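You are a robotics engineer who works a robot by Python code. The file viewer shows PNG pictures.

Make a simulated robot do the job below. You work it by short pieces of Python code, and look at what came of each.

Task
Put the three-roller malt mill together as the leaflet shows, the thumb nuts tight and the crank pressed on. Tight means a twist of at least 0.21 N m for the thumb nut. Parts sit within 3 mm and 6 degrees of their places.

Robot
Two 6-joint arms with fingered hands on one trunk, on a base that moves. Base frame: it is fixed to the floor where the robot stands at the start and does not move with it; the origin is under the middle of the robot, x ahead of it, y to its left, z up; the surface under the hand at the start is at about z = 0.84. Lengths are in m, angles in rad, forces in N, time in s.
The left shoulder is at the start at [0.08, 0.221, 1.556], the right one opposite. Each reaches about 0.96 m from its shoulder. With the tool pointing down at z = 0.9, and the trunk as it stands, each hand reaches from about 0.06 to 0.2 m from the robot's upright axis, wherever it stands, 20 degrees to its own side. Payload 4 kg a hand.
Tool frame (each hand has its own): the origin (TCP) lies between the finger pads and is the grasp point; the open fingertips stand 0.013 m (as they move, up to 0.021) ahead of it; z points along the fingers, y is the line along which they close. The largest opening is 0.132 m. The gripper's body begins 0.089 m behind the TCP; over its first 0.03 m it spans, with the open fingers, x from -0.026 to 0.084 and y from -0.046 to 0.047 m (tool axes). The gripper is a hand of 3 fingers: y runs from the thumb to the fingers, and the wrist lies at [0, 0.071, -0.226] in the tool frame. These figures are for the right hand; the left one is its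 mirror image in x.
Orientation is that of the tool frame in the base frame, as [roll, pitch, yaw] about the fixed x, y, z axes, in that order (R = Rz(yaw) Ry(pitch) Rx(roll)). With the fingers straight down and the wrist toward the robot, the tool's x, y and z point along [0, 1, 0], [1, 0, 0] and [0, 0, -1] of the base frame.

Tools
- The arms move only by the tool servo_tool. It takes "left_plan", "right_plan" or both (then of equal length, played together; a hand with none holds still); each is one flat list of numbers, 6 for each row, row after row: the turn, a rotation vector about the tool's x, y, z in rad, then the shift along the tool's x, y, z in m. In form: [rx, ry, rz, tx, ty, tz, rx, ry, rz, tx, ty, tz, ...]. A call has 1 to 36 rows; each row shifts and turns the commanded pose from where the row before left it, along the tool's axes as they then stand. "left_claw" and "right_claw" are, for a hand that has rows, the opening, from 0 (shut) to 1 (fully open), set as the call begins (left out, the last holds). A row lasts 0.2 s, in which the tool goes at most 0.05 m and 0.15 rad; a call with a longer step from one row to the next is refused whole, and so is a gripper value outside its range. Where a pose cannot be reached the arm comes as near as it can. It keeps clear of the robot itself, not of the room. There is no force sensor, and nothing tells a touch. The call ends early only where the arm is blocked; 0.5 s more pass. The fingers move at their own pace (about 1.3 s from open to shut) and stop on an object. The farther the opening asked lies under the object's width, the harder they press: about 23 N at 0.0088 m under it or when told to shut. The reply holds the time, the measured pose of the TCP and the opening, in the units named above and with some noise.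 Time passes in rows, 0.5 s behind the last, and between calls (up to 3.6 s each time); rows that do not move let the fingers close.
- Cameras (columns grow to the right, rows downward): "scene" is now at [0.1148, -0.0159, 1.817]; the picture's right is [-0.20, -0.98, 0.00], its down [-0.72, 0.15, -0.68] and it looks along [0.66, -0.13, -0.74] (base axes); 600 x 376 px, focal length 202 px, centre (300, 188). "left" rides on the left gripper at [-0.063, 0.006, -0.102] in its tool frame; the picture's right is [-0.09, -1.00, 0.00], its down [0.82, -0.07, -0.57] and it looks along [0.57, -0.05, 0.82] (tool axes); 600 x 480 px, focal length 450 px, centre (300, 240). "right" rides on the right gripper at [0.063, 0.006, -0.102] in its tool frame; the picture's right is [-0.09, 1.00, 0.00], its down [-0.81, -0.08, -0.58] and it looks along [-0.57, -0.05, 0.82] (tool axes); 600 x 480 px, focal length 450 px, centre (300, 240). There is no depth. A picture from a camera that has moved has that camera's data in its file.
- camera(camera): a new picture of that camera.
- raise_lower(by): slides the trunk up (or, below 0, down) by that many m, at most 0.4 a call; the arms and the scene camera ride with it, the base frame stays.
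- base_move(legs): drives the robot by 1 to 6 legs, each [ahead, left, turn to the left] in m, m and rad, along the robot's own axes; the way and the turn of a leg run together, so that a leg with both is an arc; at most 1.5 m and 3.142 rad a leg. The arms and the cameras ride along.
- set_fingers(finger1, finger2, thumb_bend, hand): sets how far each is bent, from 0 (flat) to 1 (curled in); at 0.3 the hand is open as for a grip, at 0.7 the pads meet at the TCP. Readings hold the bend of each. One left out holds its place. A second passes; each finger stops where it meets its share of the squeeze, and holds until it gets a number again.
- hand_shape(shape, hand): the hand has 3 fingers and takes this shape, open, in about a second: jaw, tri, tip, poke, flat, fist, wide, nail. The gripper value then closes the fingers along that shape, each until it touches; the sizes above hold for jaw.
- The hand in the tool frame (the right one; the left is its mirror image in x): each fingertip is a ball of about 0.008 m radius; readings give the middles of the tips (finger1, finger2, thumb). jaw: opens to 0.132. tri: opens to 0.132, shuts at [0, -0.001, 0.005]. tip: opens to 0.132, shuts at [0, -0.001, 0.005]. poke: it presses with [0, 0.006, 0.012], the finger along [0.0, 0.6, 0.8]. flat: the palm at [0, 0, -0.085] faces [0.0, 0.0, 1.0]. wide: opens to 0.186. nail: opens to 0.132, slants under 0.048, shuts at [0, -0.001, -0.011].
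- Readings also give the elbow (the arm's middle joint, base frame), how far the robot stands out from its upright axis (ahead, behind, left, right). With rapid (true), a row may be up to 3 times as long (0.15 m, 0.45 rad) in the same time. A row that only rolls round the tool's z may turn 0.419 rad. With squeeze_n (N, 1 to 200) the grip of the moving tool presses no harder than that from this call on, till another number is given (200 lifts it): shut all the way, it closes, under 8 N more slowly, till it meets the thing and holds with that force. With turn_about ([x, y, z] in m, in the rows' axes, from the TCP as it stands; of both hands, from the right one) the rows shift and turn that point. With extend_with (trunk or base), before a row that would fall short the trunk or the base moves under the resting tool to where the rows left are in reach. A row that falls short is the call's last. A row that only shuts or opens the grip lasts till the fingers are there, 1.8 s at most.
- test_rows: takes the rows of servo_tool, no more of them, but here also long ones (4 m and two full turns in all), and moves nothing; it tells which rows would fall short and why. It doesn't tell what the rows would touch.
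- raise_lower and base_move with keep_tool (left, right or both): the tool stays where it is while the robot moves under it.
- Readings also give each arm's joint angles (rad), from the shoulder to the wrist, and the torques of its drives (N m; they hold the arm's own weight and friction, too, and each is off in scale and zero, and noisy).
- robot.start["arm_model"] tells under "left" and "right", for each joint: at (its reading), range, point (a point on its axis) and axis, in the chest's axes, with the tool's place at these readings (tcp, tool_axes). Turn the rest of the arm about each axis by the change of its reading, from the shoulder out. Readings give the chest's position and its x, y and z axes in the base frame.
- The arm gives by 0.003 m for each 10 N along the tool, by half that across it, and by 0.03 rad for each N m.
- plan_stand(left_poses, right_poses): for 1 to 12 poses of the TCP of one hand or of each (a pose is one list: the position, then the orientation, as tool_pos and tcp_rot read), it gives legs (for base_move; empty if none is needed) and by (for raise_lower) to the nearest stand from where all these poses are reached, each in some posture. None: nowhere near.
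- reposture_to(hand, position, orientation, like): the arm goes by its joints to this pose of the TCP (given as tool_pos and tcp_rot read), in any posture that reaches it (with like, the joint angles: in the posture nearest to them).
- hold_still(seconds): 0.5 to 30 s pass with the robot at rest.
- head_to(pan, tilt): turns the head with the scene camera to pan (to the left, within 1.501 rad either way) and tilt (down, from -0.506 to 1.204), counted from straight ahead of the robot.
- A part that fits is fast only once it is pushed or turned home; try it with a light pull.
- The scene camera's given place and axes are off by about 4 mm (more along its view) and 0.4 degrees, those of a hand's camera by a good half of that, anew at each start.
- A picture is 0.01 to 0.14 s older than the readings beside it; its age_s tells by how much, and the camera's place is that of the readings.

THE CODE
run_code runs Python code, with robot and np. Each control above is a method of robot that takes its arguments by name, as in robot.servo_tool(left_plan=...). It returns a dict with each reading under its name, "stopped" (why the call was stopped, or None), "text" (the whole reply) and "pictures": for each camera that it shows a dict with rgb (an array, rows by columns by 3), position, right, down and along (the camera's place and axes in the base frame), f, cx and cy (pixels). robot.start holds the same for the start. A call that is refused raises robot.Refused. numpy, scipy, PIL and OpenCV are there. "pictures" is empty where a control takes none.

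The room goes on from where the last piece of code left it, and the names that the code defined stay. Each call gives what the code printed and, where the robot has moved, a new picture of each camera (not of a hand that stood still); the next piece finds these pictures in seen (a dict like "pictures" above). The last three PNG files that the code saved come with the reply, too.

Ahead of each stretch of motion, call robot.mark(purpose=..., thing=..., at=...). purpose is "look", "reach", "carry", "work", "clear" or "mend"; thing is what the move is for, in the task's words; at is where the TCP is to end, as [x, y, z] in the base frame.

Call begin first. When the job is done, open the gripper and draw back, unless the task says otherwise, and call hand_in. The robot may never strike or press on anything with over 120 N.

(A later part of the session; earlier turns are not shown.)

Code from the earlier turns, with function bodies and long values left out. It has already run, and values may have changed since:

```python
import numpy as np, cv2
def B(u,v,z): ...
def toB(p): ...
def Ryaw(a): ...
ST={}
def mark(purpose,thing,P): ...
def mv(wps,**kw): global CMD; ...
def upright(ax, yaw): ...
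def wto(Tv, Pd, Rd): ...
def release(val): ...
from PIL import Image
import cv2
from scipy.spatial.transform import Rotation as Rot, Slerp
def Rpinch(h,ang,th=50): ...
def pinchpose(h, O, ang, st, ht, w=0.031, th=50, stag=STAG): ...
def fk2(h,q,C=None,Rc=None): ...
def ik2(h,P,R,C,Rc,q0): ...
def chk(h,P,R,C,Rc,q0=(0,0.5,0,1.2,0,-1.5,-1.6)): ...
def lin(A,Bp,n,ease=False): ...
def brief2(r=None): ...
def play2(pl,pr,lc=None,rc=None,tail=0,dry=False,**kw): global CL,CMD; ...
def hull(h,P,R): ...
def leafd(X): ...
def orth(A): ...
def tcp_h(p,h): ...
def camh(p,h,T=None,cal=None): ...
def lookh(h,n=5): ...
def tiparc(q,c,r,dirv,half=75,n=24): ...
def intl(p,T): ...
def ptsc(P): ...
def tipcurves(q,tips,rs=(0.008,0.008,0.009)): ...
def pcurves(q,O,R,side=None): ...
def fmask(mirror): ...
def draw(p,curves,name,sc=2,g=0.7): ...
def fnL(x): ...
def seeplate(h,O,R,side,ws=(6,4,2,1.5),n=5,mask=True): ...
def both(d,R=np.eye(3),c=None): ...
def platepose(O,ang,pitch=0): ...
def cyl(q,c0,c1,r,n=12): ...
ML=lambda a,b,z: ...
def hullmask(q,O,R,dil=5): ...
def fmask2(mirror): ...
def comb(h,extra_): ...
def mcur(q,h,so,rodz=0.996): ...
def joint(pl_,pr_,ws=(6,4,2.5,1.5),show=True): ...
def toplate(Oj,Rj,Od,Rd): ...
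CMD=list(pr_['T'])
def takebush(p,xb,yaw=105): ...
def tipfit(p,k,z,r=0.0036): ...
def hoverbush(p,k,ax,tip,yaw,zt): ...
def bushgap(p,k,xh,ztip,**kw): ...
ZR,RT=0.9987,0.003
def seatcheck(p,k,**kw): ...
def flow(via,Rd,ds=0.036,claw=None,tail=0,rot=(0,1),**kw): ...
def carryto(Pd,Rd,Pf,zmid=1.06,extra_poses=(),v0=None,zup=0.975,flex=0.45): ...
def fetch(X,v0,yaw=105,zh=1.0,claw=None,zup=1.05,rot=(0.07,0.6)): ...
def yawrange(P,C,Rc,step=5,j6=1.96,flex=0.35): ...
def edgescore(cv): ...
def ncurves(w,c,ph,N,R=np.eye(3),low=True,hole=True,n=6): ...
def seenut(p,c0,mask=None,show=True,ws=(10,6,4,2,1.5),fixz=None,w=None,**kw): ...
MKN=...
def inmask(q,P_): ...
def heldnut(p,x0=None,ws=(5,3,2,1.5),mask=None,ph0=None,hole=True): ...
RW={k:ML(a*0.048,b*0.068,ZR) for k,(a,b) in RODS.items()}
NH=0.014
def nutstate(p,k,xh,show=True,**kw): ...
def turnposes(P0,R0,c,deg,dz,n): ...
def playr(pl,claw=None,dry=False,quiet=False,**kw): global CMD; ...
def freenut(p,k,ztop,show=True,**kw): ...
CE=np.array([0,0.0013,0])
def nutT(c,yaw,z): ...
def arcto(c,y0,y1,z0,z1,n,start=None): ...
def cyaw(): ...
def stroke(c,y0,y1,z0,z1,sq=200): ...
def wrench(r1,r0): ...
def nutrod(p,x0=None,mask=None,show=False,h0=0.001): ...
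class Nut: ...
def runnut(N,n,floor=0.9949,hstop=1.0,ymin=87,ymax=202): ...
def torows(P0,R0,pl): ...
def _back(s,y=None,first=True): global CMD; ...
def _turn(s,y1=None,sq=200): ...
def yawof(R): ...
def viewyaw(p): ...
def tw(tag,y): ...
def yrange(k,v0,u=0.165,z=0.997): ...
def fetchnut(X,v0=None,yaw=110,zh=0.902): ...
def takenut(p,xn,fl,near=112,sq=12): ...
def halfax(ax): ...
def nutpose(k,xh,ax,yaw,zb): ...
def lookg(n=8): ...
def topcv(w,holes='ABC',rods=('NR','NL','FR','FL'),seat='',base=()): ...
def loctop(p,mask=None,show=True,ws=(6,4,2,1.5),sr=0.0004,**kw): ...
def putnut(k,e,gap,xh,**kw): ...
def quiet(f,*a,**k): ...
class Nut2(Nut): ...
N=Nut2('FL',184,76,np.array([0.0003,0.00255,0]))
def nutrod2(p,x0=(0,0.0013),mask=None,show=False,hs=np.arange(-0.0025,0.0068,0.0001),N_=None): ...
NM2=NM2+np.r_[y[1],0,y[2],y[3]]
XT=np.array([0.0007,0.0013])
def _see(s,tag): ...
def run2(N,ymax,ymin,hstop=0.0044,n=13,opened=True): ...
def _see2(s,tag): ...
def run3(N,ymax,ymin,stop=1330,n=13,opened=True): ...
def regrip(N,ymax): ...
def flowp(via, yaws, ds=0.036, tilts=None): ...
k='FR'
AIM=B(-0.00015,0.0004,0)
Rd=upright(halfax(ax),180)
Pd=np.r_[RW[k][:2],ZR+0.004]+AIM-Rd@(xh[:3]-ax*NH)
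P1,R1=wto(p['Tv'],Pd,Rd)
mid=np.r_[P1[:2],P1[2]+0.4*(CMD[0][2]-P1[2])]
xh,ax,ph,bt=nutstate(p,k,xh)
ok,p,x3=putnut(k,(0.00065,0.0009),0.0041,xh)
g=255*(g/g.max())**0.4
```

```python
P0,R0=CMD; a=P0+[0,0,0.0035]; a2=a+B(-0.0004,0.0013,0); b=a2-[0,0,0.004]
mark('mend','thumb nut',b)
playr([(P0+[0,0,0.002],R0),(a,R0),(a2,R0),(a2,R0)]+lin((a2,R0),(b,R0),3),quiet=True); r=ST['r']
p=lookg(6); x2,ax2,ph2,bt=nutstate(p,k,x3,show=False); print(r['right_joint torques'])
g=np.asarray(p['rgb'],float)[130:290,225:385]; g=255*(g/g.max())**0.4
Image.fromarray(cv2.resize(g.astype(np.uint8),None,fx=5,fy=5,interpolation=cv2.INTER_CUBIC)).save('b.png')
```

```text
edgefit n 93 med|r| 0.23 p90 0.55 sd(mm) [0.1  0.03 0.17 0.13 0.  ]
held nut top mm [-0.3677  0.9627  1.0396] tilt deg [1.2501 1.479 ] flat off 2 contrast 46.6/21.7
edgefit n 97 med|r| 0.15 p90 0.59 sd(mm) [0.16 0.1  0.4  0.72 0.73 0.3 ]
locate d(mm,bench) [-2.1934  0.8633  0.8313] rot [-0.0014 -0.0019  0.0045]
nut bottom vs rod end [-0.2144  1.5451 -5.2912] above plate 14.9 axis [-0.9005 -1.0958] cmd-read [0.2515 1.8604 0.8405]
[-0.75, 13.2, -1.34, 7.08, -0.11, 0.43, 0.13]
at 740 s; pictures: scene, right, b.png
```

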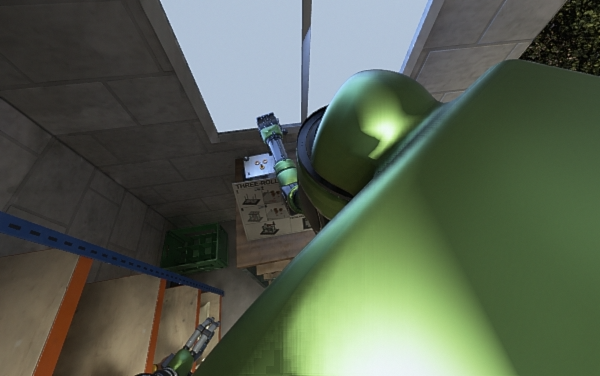

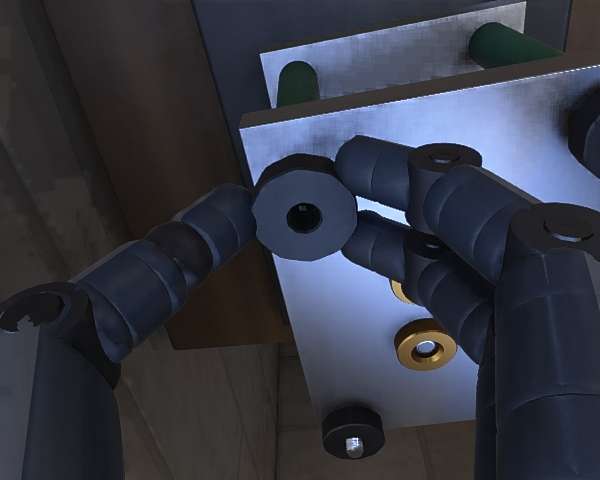

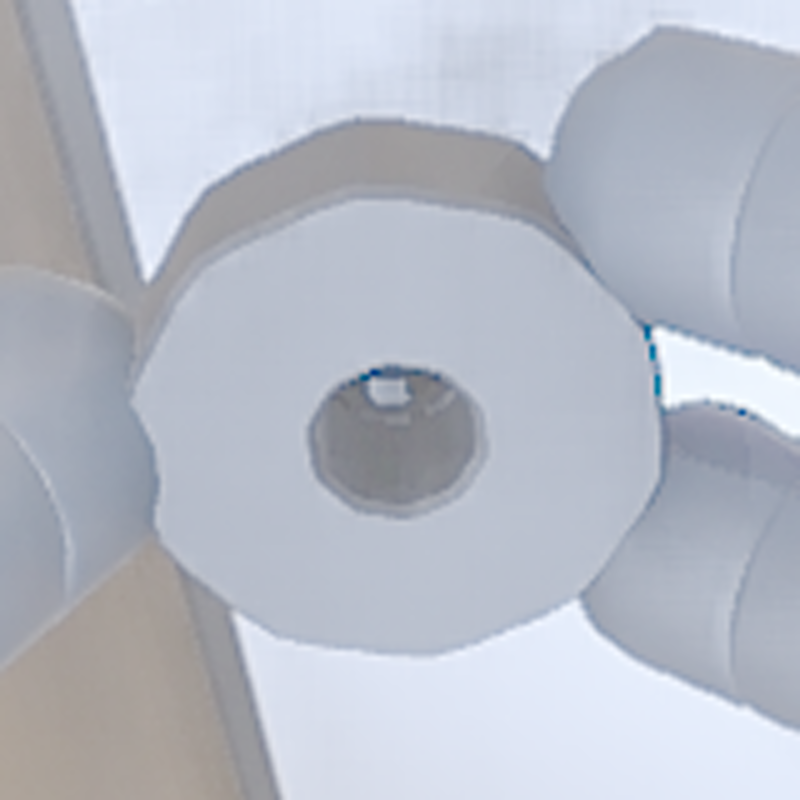

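```python
P0,R0=CMD; c=P0+B(-0.0001,-0.0002,-0.0100); mark('work','thumb nut',c)
print(np.degrees(Rot.from_matrix(Ryaw(180).T@R0).as_rotvec()))
playr(lin((P0,R0),(c,Ryaw(180)),5),quiet=True); r=ST['r']
p=lookg(6); x2,ax2,ph2,bt=nutstate(p,k,x2,show=False,hole=False); print(r['right_joint torques'])
x3,fl,h=nutrod3(p,np.r_[0,0.001],sp=0.004,mask=MKN); draw(p,p['ncv'],'a.png'); print(CMD[0])
```

```text
[-0.4901  0.2724  0.258 ]
edgefit n 67 med|r| 0.24 p90 0.60 sd(mm) [0.11 0.04 0.19 0.15 0.  ]
held nut top mm [-0.8466  0.8248  0.973 ] tilt deg [0.5528 1.5165] flat off 3 contrast 50.0/22.2
edgefit n 98 med|r| 0.17 p90 0.82 sd(mm) [0.16 0.13 0.42 0.76 0.84 0.33]
locate d(mm,bench) [-1.3344  0.7644  1.997 ] rot [-0.0039 -0.0028  0.0031]
nut bottom vs rod end [ -0.1696   1.4459 -13.6574] above plate 6.5 axis [-1.438  -0.2352] cmd-read [1.244  1.9277 0.4269]
[0.54, 12.5, -1.22, 6.38, -0.8, -0.03, -0.16]
nut top in tool [ 1.2516  0.7942 -2.3823] flat 3 h -1.0 tip score 1.00 nut score 6.21/2.05
[ 0.9895 -0.0742  0.9984]
at 741 s; pictures: scene, right, a.png
```

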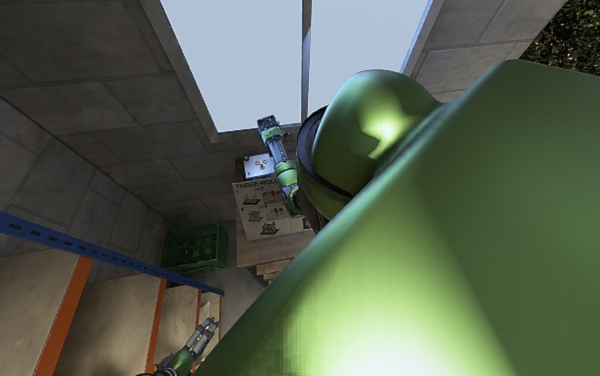

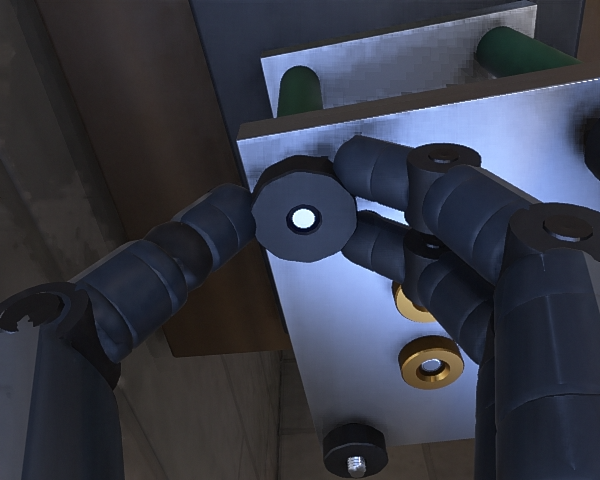

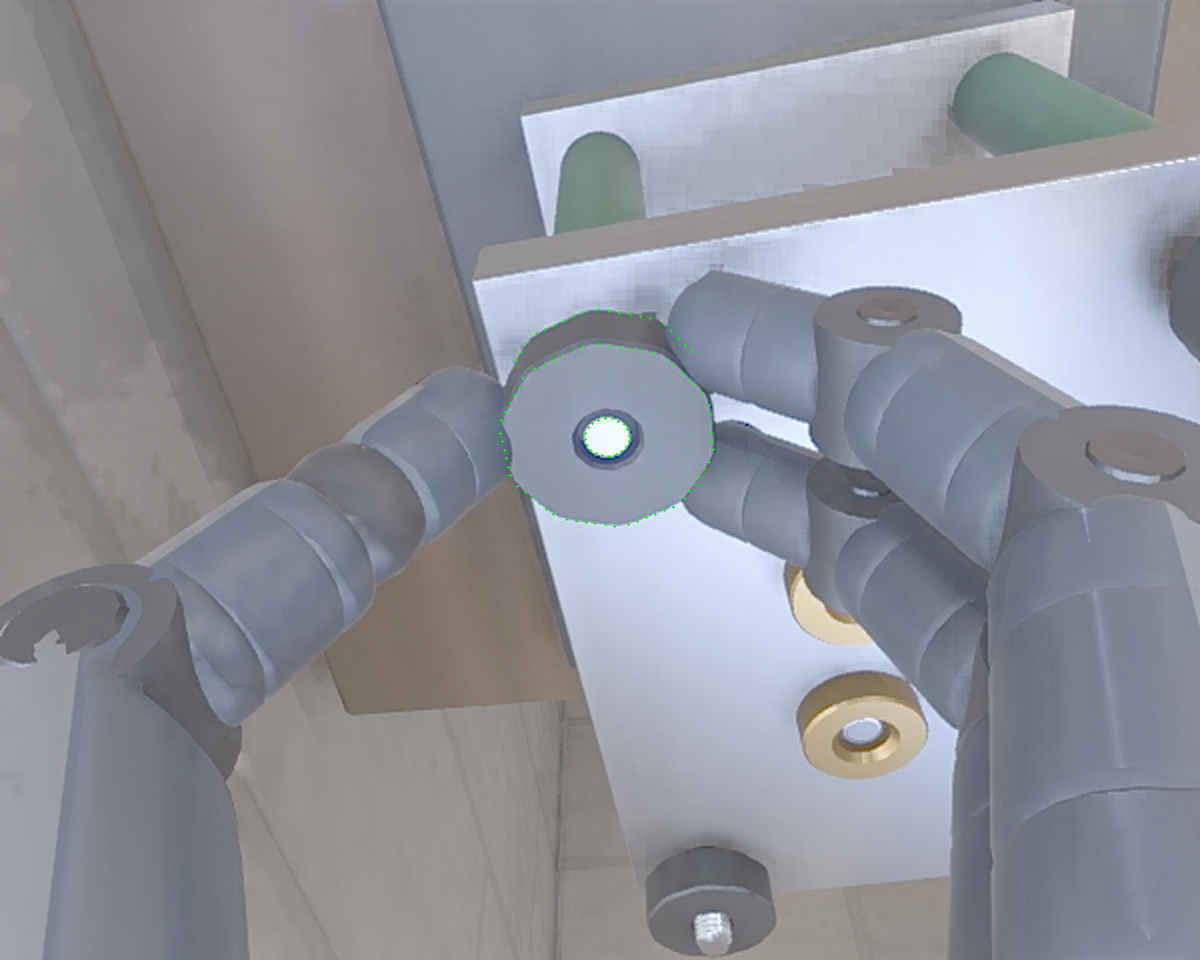

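```python
print(CE,XT)
NFL=N
xx=seenut(N.p,N.p['T'][0]+N.p['T'][1]@np.array([0,0.0018,0.001]),show=False); print(N.xm,N.p['T'][0])
```

```text
[0.     0.0013 0.    ] [0.0007 0.0013]
edgefit n 101 med|r| 0.30 p90 0.86 sd(mm) [0.07 0.08 0.19]
nut [0.9653 0.2941 0.9917] flat at bench 8 contrast 37.8/20.5 in tool mm [-1.1171  1.7311  2.8809]
[ 0.0007  0.0019 -0.0001] [1.0054 0.0587 0.9946]
at 741 s; pictures: none, as the robot has not moved
```

```python
c=CMD[0]+B(-0.0002,-0.0007,-0.0018); mark('work','thumb nut',c)
playr([(c,Ryaw(180))],quiet=True)
N=Nut2('FR',180,72,np.array([0.0003,0.00255,0])); N.zmin=0.9942; N.see('start')
N.turn(72,grip=False); draw(N.p,N.p['ncv'],'a.png')
```

```text
start tot    0 yaw 180 lag -0.10 nut [ 1.   0.8 -2.4] flat   2 h 0.2 d [-0.1  0.4 -0.6] tau [-1.25, -0.24, -0.23] f1-f2 0.6
turn  tot  108 yaw  72 lag  0.30 nut [ 1.4  2.7 -2.2] flat   6 h 0.8 d [-0.6 -0.1  0. ] tau [-2.02, -1.14, 0.43] f1-f2 0.4
at 745 s; pictures: scene, right, a.png
```

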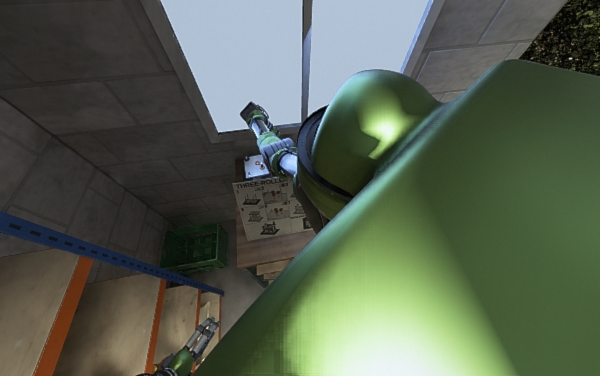

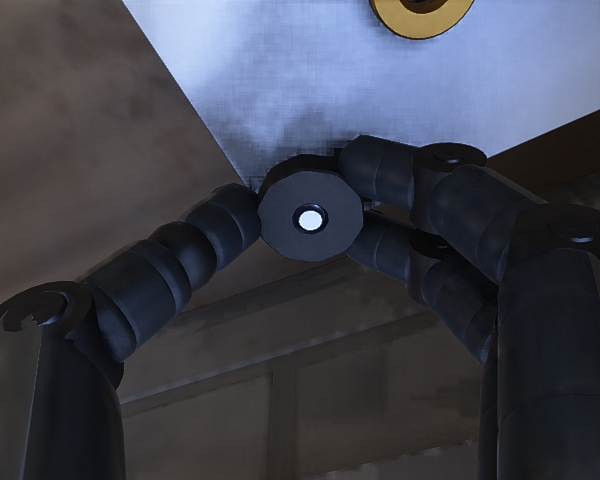

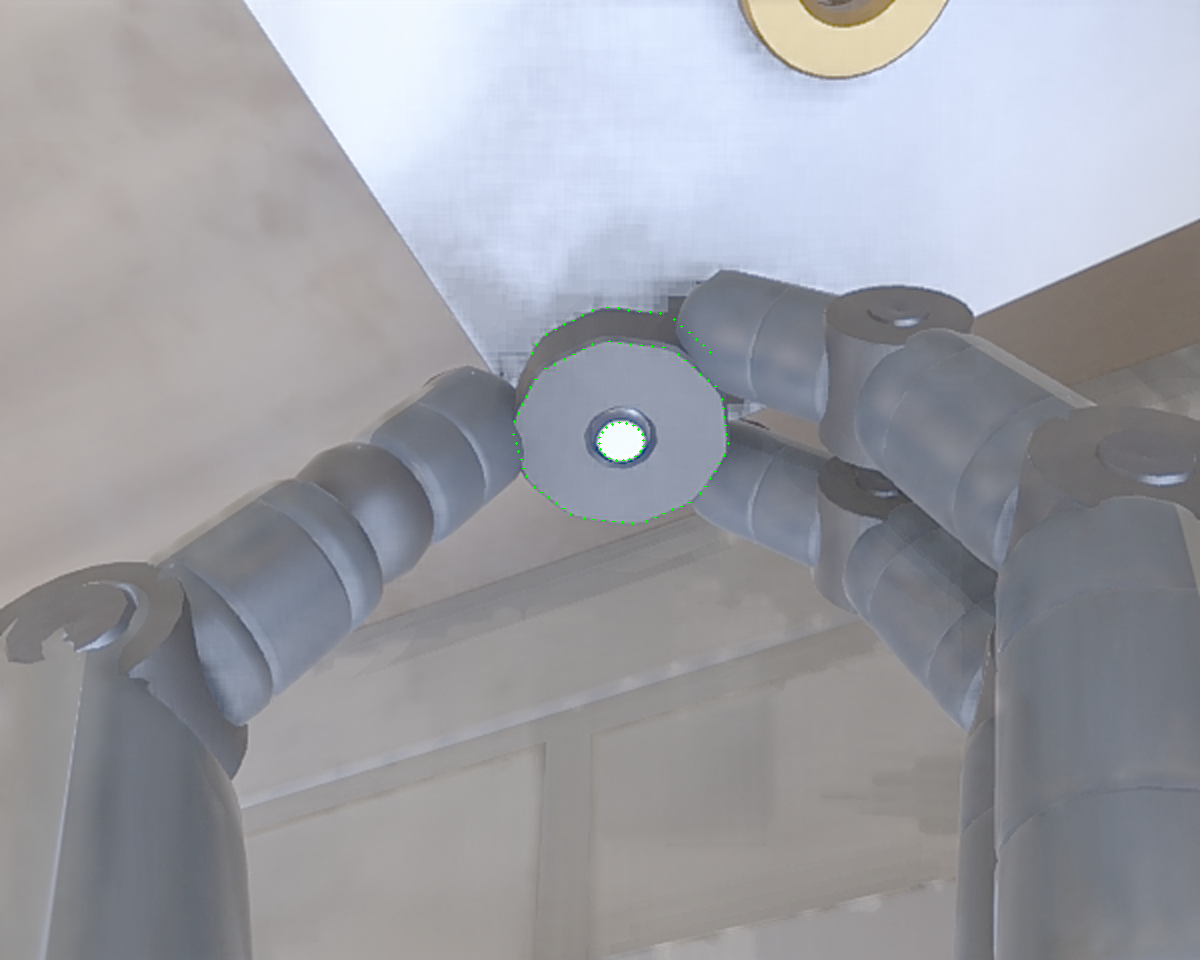

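```python
release(0.28); N.see('open'); N.eL+=N.err; print(N.err,N.eL); N.z=CMD[0][2]+0.0008; N.back(first=False)
N.eH+=N.err*0.4
ok=run3(N,182,68,stop=600,n=4); print(ok); draw(N.p,N.p['ncv'],'a.png')
```

```text
t 746.4 stopped None TCP [0.975  0.1531 0.9961] yaw 71.9 z [-0.003   0.0037] w 0.0372 | base [0.1654 0.1306] hd 50.0 zc 1.5228
  q [0.602, 0.815, 0.0, 0.663, -0.59, -1.859, -1.045] tau [-1.51, 17.93, -1.28, 6.34, -0.3, -0.46, 0.2]
open  tot  108 yaw  72 lag -0.06 nut [ 2.3  4.9 -2.5] flat   3 h 0.7 d [0.3 3.6 0.6] tau [-0.3, -0.46, 0.2] f1-f2 0.1
[0.0005 0.0039 0.    ] [-0.0012  0.0027  0.    ]
open  tot  108 yaw 180 lag -0.01 nut [-0.9  2.1 -1.5] flat   4 h 0.6 d [-1.6  2.1 -1.1] tau [0.06, 0.4, 0.18] f1-f2 0.1
turn  tot  220 yaw  68 lag  0.09 nut [-1.9  1.8 -1.5] flat   8 h 1.2 d [2.8 1.4 0.6] tau [-1.15, 0.37, 0.74] f1-f2 -5.0
CHECK
False
at 753 s; pictures: scene, right, a.png
```

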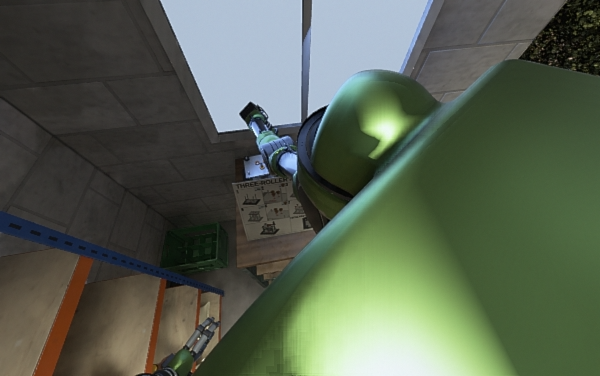

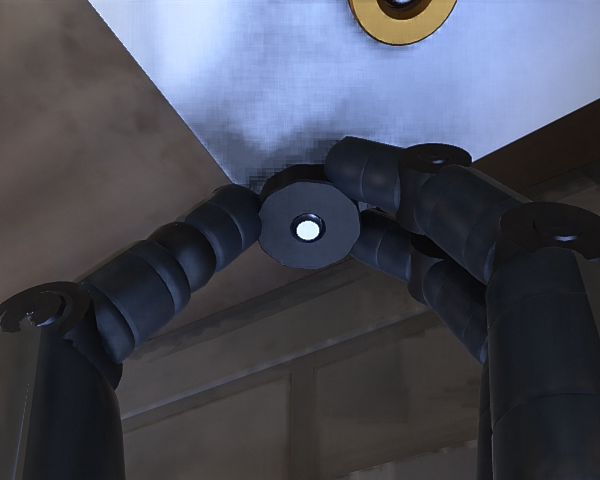

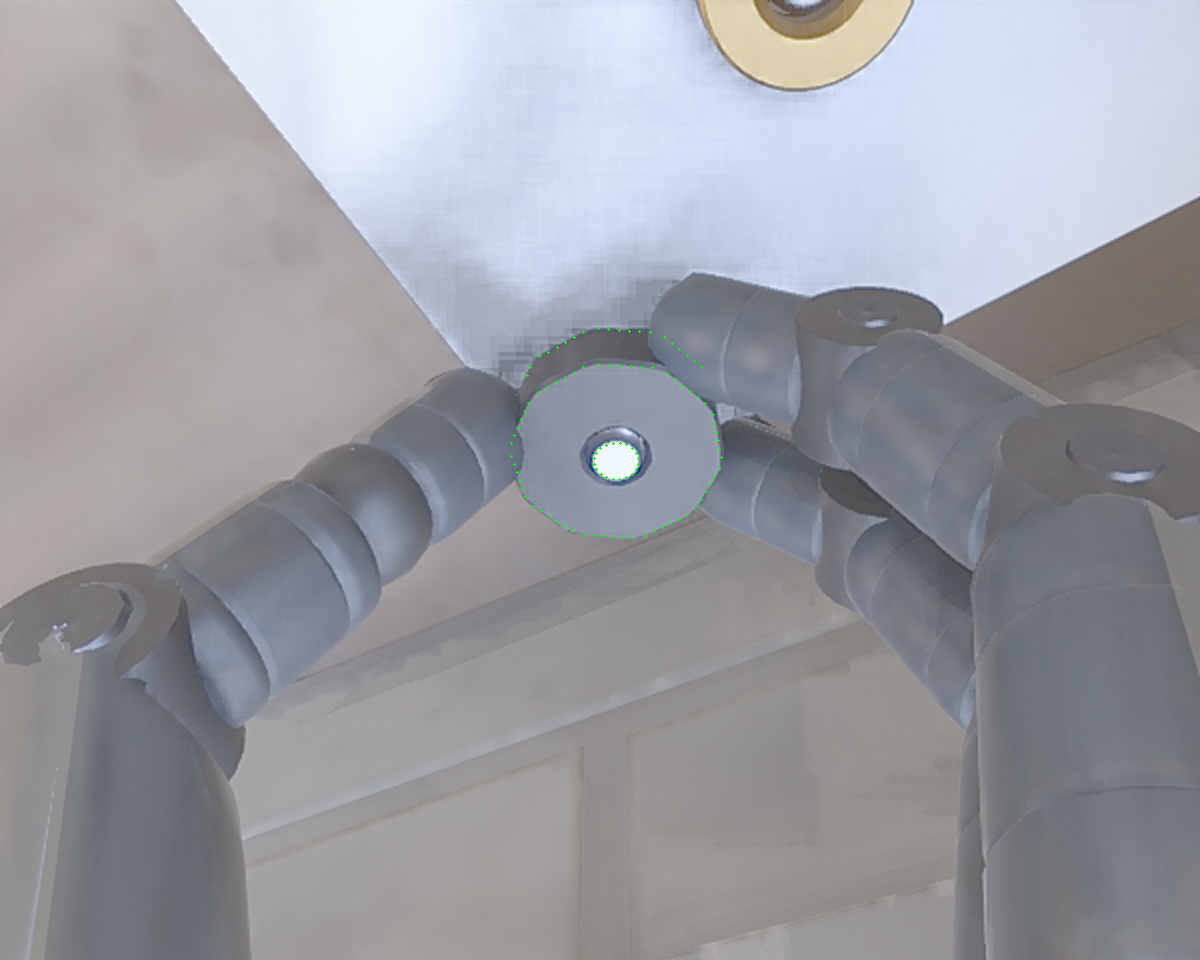

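```python
def recentre_low(N,g=0.8):
    dP=CMD[0]-N.T(cyaw(),CMD[0][2])[0]; e=dP+N.err; e[2]=0; print('low end off',toB(e)*1000); N.eL+=g*e
release(0.28); N.see('open'); recentre_low(N); N.z=CMD[0][2]+0.0004; N.back(min(182,N.fl+36*np.floor((182+12-N.fl)/36)),first=False)
print(N.eH,N.eL)
```

```text
t 754.6 stopped None TCP [0.9757 0.1576 0.9975] yaw 68.1 z [ 0.0021 -0.0002] w 0.0359 | base [0.1649 0.1303] hd 49.9 zc 1.5226
  q [0.599, 0.833, 0.0, 0.632, -0.564, -1.881, -0.974] tau [-1.89, 17.89, -1.33, 6.28, -0.23, -0.39, 0.2]
open  tot  220 yaw  68 lag  0.10 nut [ 0.6  2.2 -1.3] flat   4 h 1.1 d [ 0.5  2.1 -1.4] tau [-0.23, -0.39, 0.2] f1-f2 1.2
low end off [ 1.048  -0.5495  0.    ]
open  tot  220 yaw 180 lag  0.09 nut [ 0.4  0.8 -1.3] flat   3 h 0.9 d [-0.3  2.6  0.4] tau [0.07, 0.43, 0.21] f1-f2 1.2
[-0.0003  0.0015  0.    ] [-0.0006  0.0028  0.    ]
at 757 s; pictures: scene, right
```

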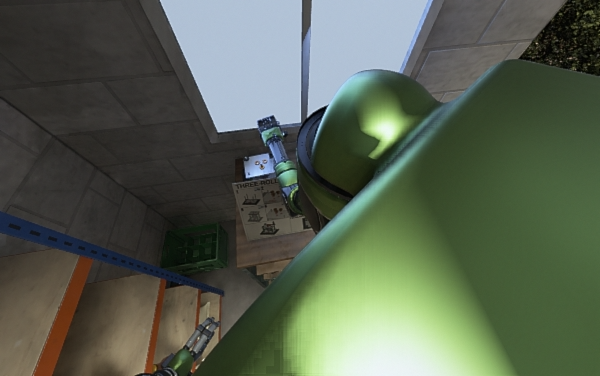

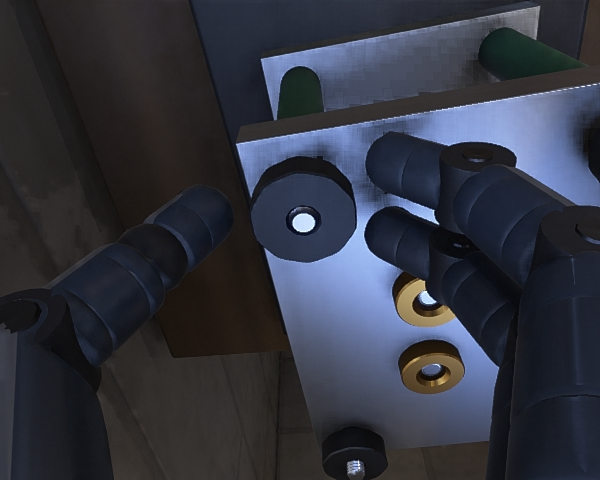

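```python
ok=run3(N,182,70,stop=1380,n=11); print(ok); draw(N.p,N.p['ncv'],'a.png')
```

```text
turn  tot  330 yaw  70 lag -0.11 nut [ 0.5  1.2 -1.4] flat   6 h 1.3 d [0.2 2.7 0.8] tau [-0.24, 0.03, 0.45] f1-f2 0.8
open  tot  330 yaw 182 lag -0.09 nut [ 1.   1.2 -1.1] flat   4 h 1.3 d [-0.4  2.4 -0.3] tau [0.1, 0.43, 0.22] f1-f2 -1.2
turn  tot  442 yaw  70 lag -0.20 nut [ 0.7  1.2 -1.1] flat  -1 h 1.9 d [0.2 3.4 0.9] tau [0.19, -0.51, 0.21] f1-f2 -0.3
open  tot  442 yaw 177 lag -0.32 nut [ 0.5  0.7 -1.4] flat   2 h 1.7 d [-0.7  2.1  1.3] tau [0.02, 0.33, 0.21] f1-f2 0.7
turn  tot  548 yaw  70 lag -0.05 nut [-0.   1.1 -1.6] flat   6 h 2.2 d [1.  2.4 1.7] tau [-0.27, 0.39, 0.5] f1-f2 -2.4
open  tot  548 yaw 182 lag -0.11 nut [ 0.6  1.7 -1.6] flat   3 h 2.0 d [-1.2  2.5  1. ] tau [0.07, 0.42, 0.23] f1-f2 -0.1
turn  tot  660 yaw  70 lag -0.27 nut [ 0.5  0.9 -1.6] flat   4 h 2.5 d [0.6 2.  1.1] tau [-0.29, -0.16, 0.39] f1-f2 -0.8
open  tot  660 yaw 182 lag  0.09 nut [ 2.1  1.4 -1.3] flat  -2 h 2.3 d [-0.8  1.1 -0.2] tau [-0.02, 0.22, 0.13] f1-f2 1.8
turn  tot  768 yaw  74 lag -0.26 nut [ 1.8  1.1 -0.8] flat  -2 h 3.1 d [-0.6  3.6  0.3] tau [0.21, -0.56, 0.19] f1-f2 1.1
open  tot  768 yaw 180 lag  0.08 nut [ 0.2  0.8 -0.9] flat   0 h 2.9 d [1.2 2.6 0.2] tau [0.05, 0.41, 0.18] f1-f2 -0.3
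turn  tot  876 yaw  72 lag -0.10 nut [ 0.3  1.  -0.7] flat   4 h 3.3 d [ 1.   1.9 -0.1] tau [-0.95, -0.03, 0.53] f1-f2 -1.1
open  tot  876 yaw 182 lag  0.12 nut [-0.2  1.  -1. ] flat  -2 h 3.1 d [0.3 3.2 0.4] tau [0.1, 0.34, 0.2] f1-f2 -0.5
turn  tot  984 yaw  74 lag -0.14 nut [ 0.2  1.  -0.6] flat  -0 h 3.8 d [0.3 2.7 0.2] tau [-1.26, 0.39, 0.67] f1-f2 -0.3
open  tot  984 yaw 182 lag -0.18 nut [ 0.2  2.  -0.9] flat   0 h 3.5 d [-0.8  3.  -0.1] tau [0.07, 0.35, 0.2] f1-f2 0.1
turn  tot 1094 yaw  72 lag -0.18 nut [-0.4  1.4 -0.9] flat   3 h 4.1 d [1.6 2.6 1.1] tau [-0.19, 0.58, 0.61] f1-f2 -1.9
open  tot 1094 yaw 182 lag -0.13 nut [ 1.   1.  -0.9] flat   3 h 3.9 d [-0.9  1.9 -0.1] tau [0.13, 0.37, 0.17] f1-f2 -1.1
turn  tot 1206 yaw  70 lag -0.18 nut [ 1.1  0.6 -0.9] flat   5 h 4.5 d [-1.   2.1  0.9] tau [0.22, -0.44, 0.09] f1-f2 -1.0
open  tot 1206 yaw 182 lag -0.14 nut [ 1.2  1.2 -0.8] flat  -0 h 4.3 d [-1.2  1.9  0.2] tau [0.08, 0.43, 0.17] f1-f2 -1.5
turn  tot 1315 yaw  72 lag -0.46 nut [ 0.7  1.5 -0.8] flat  -5 h 4.9 d [1.3 3.  0.9] tau [-0.46, -0.09, 0.39] f1-f2 -0.8
True
at 831 s; pictures: scene, right, a.png
```

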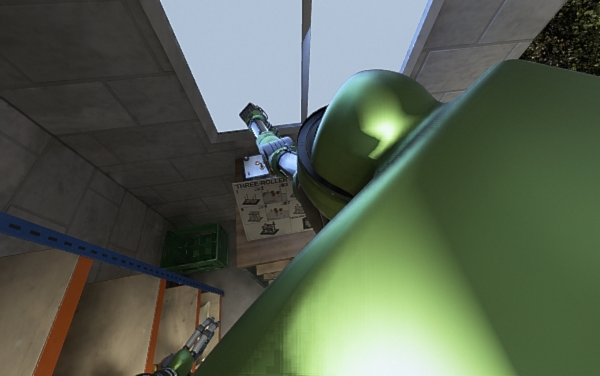

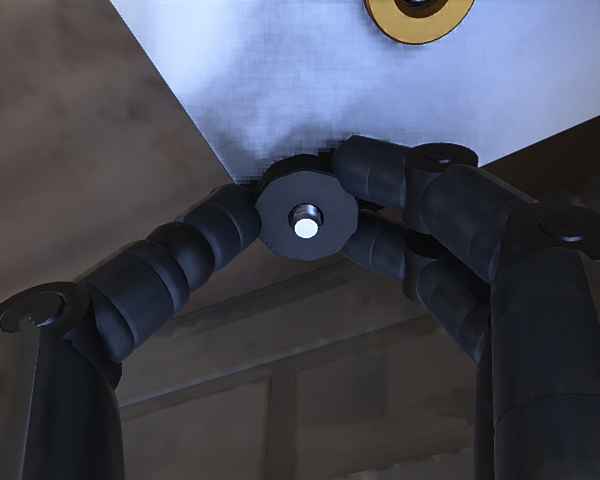

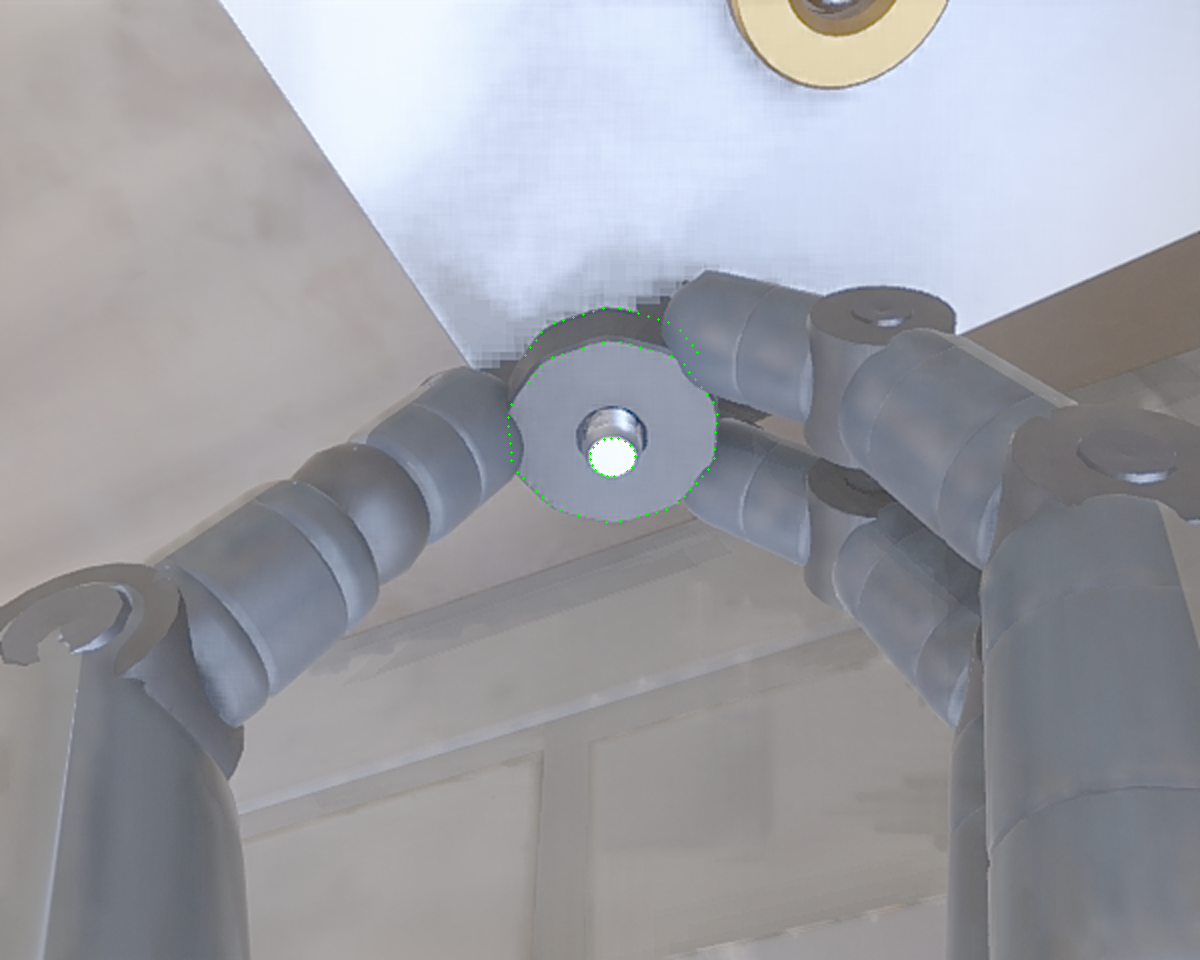

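```python
regrip(N,182); N.turn(max(72,cyaw()-105))
if N.lag<0.2:
    regrip(N,182); N.turn(cyaw()-36); f0=(N.fl-cyaw()+18)%36-18
    while N.lag<0.22 and cyaw()>92 and abs(N.asym)<0.004 and abs((N.fl-cyaw()-f0+18)%36-18)<6:
        N.turn(cyaw()-22,grip=False)
draw(N.p,N.p['ncv'],'a.png')
```

```text
open  tot 1315 yaw 176 lag  0.01 nut [-0.   0.8 -0.4] flat   3 h 4.7 d [ 0.7  2.  -0.1] tau [0.02, 0.41, 0.18] f1-f2 -0.4
turn  tot 1419 yaw  72 lag -0.19 nut [-0.1  0.9 -0.2] flat   3 h 5.2 d [1.3 1.7 0.3] tau [-0.86, 0.36, 0.67] f1-f2 -1.3
open  tot 1419 yaw 182 lag -0.05 nut [ 0.3  1.3 -0.1] flat   3 h 5.0 d [0.  3.4 0.2] tau [0.07, 0.38, 0.25] f1-f2 0.5
turn  tot 1455 yaw 146 lag -0.38 nut [ 0.7  1.4 -0.2] flat   3 h 5.3 d [-0.4  2.9  1.1] tau [0.05, 0.63, 0.49] f1-f2 -1.6
turn  tot 1477 yaw 124 lag -0.33 nut [ 0.8  1.3 -0.4] flat   2 h 5.4 d [0.2 2.9 1.4] tau [0.07, 0.21, 0.51] f1-f2 -0.4
turn  tot 1499 yaw 102 lag -0.07 nut [ 0.8  1.3 -0.5] flat   5 h 5.4 d [0.7 2.9 0.8] tau [-0.29, 0.19, 0.46] f1-f2 -0.4
turn  tot 1521 yaw  80 lag -0.23 nut [ 0.7  1.  -0.5] flat   4 h 5.5 d [1.  3.  0.7] tau [-0.03, 0.15, 0.57] f1-f2 -0.4
at 852 s; pictures: scene, right, a.png
```

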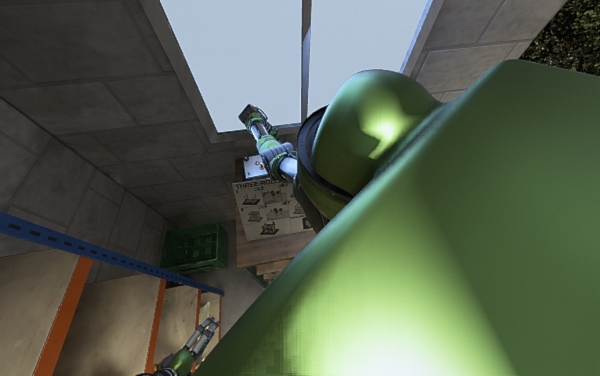

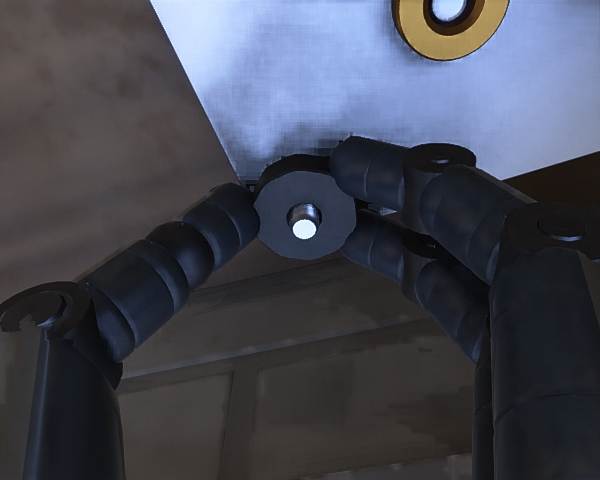

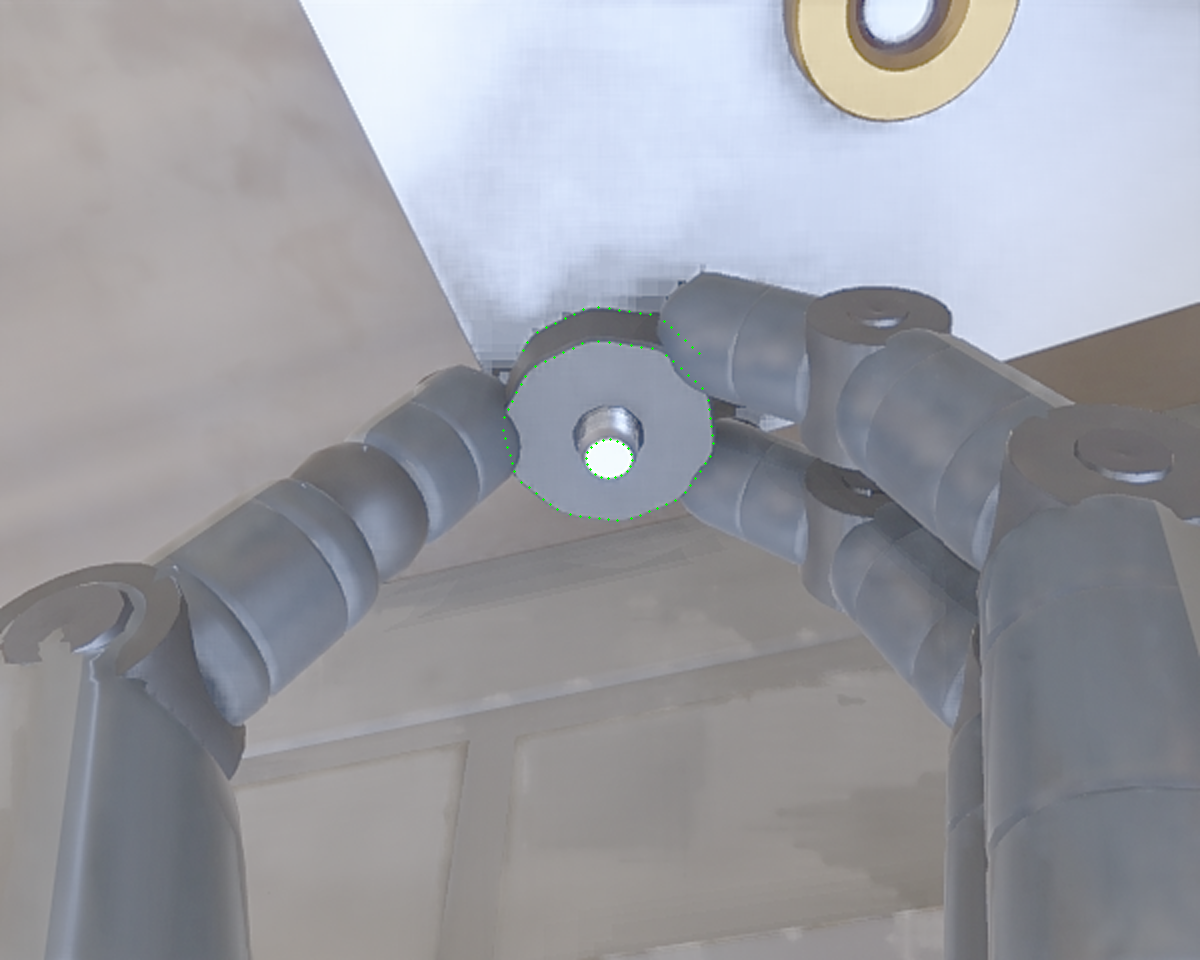

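```python
regrip(N,182); N.turn(cyaw()-24); f0=0
while N.lag<0.12 and cyaw()>92 and abs(N.asym)<0.004 and abs((N.fl-cyaw()-f0+18)%36-18)<11:
    N.turn(cyaw()-18,grip=False)
draw(N.p,N.p['ncv'],'a.png')
```

```text
open  tot 1521 yaw 182 lag  0.03 nut [1.1 2.  0.1] flat  10 h 5.2 d [-1.   3.7  0.4] tau [-0.01, 0.22, 0.24] f1-f2 0.4
turn  tot 1545 yaw 158 lag  0.06 nut [1.1 1.7 0.5] flat -17 h 5.5 d [-0.7  2.4  0.1] tau [-0.02, 0.56, 0.67] f1-f2 -1.4
at 857 s; pictures: scene, right, a.png
```

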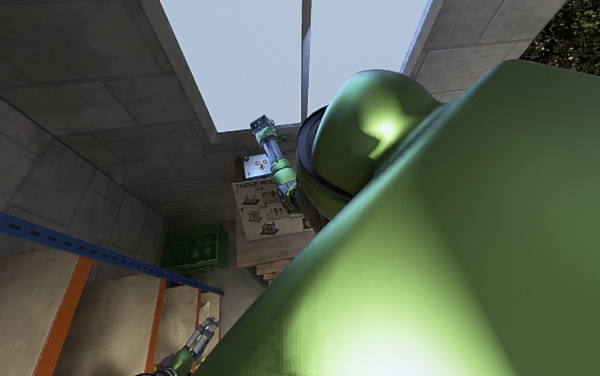

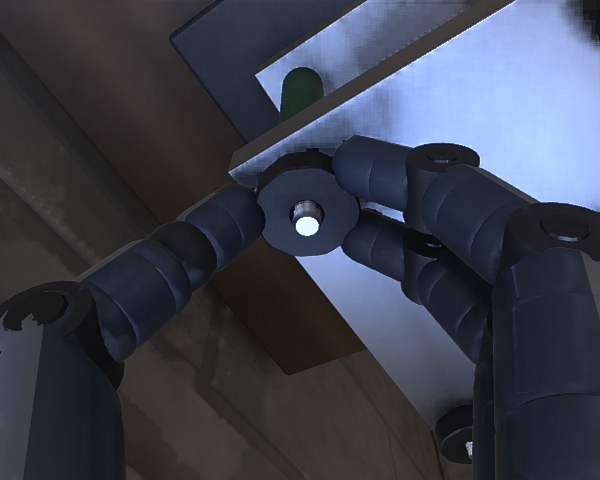

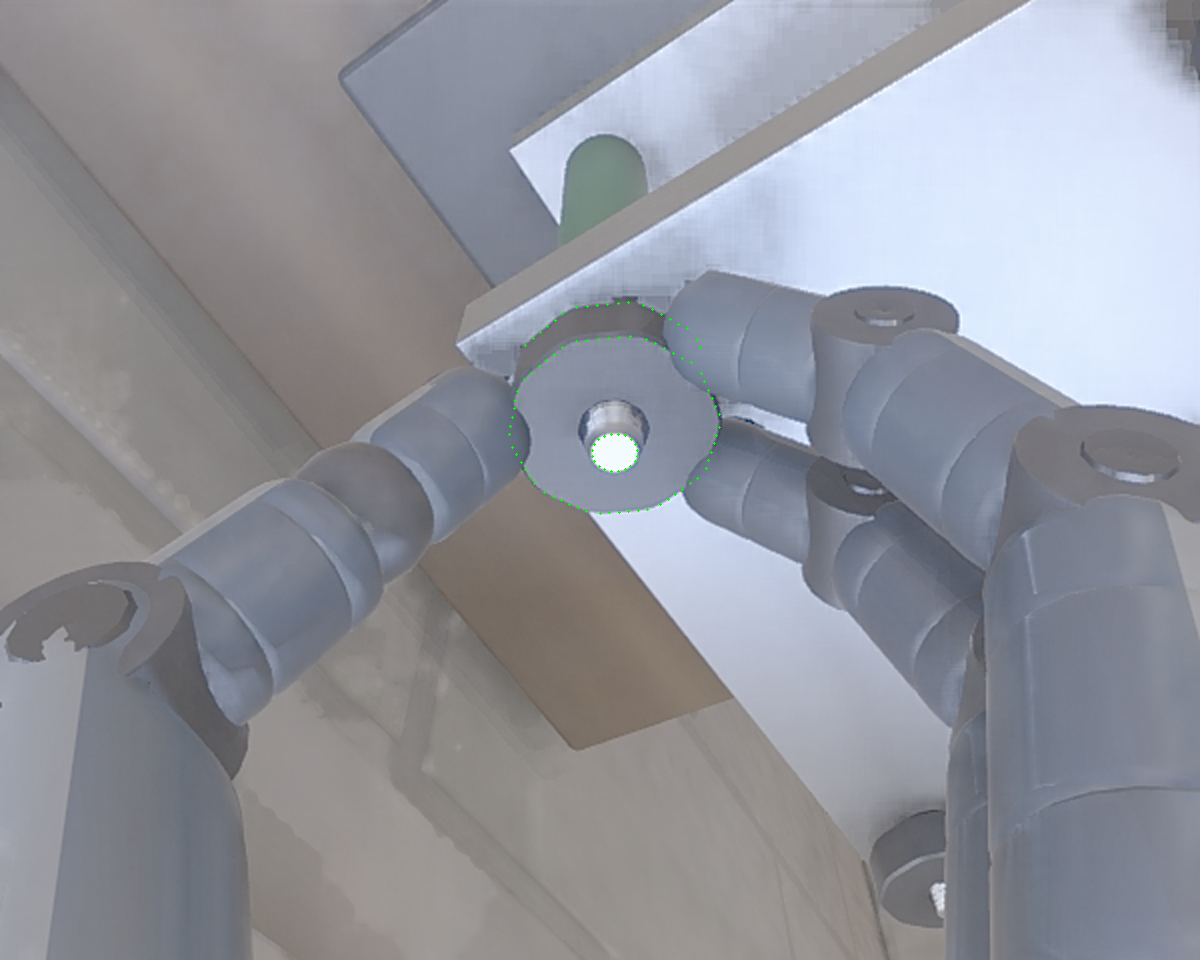

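```python
r0=ST['r']; N.turn(cyaw()-16,grip=False); print(ST['r']['right_fingertips'])
draw(N.p,N.p['ncv'],'a.png')
```

```text
turn  tot 1561 yaw 142 lag  0.51 nut [0.9 1.9 0.5] flat -11 h 5.5 d [-0.1  2.9  0.2] tau [-0.22, 0.61, 0.87] f1-f2 -0.4
[[0.0123, 0.0181, 0.0052], [-0.0123, 0.0185, 0.0063], [-0.0003, -0.0179, 0.0028]]
at 858 s; pictures: scene, right, a.png
```

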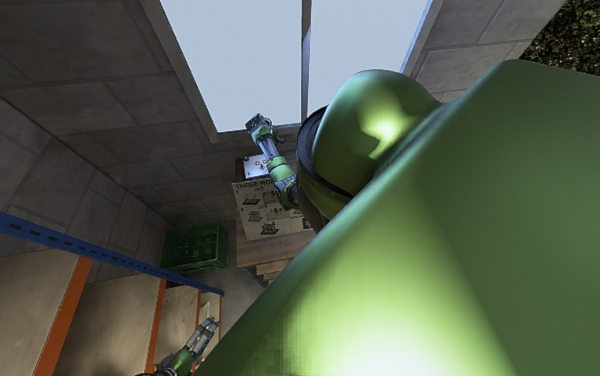

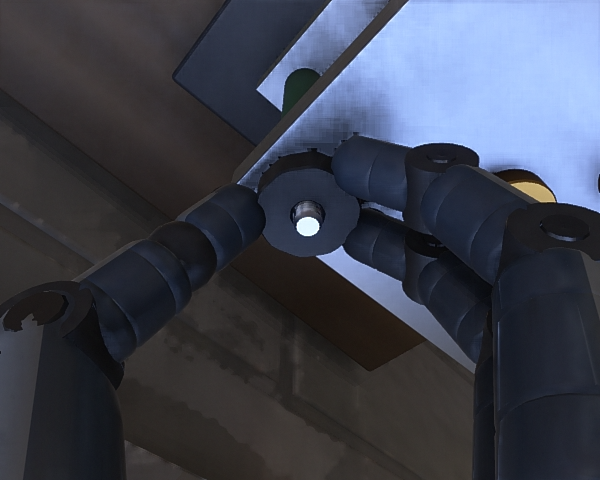

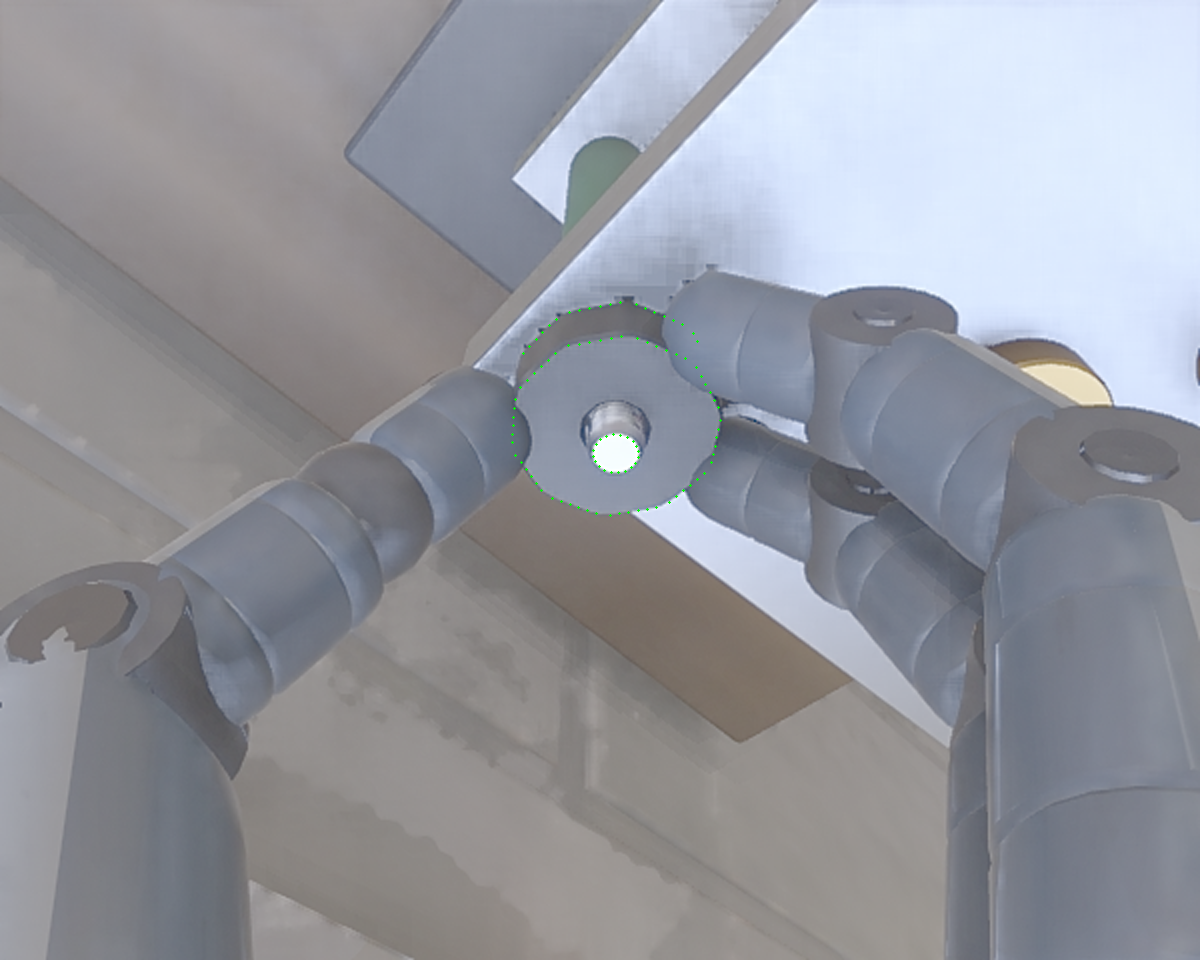

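```python
N.turn(cyaw()-6,grip=False)
r1=ST['r']; mark('clear','thumb nut',CMD[0]); release(0.28); wrench(r1,ST['r']); N.see('open')
```

```text
turn  tot 1567 yaw 136 lag  0.57 nut [1.1 1.8 0.6] flat -11 h 5.5 d [-0.4  3.  -0.2] tau [0.16, 0.54, 0.97] f1-f2 -0.4
t 860.0 stopped None TCP [0.9796 0.1592 0.9956] yaw 135.6 z [-0.0025 -0.0003] w 0.0375 | base [0.164  0.1301] hd 50.0 zc 1.522
  q [0.59, 0.529, 0.0, 1.164, -0.611, -1.347, -2.054] tau [-1.77, 14.8, -1.31, 7.26, -0.38, 0.02, 0.25]
hand pushes with N (bench) [2.2732 3.8748 1.0315] torque [-0.0349 -0.0081 -0.4339] sd z 0.10
open  tot 1567 yaw 136 lag -0.33 nut [2.3 1.4 0.7] flat -10 h 5.3 d [-0.6  2.2 -0.7] tau [-0.38, 0.02, 0.25] f1-f2 0.7
at 860 s; pictures: scene, right
```

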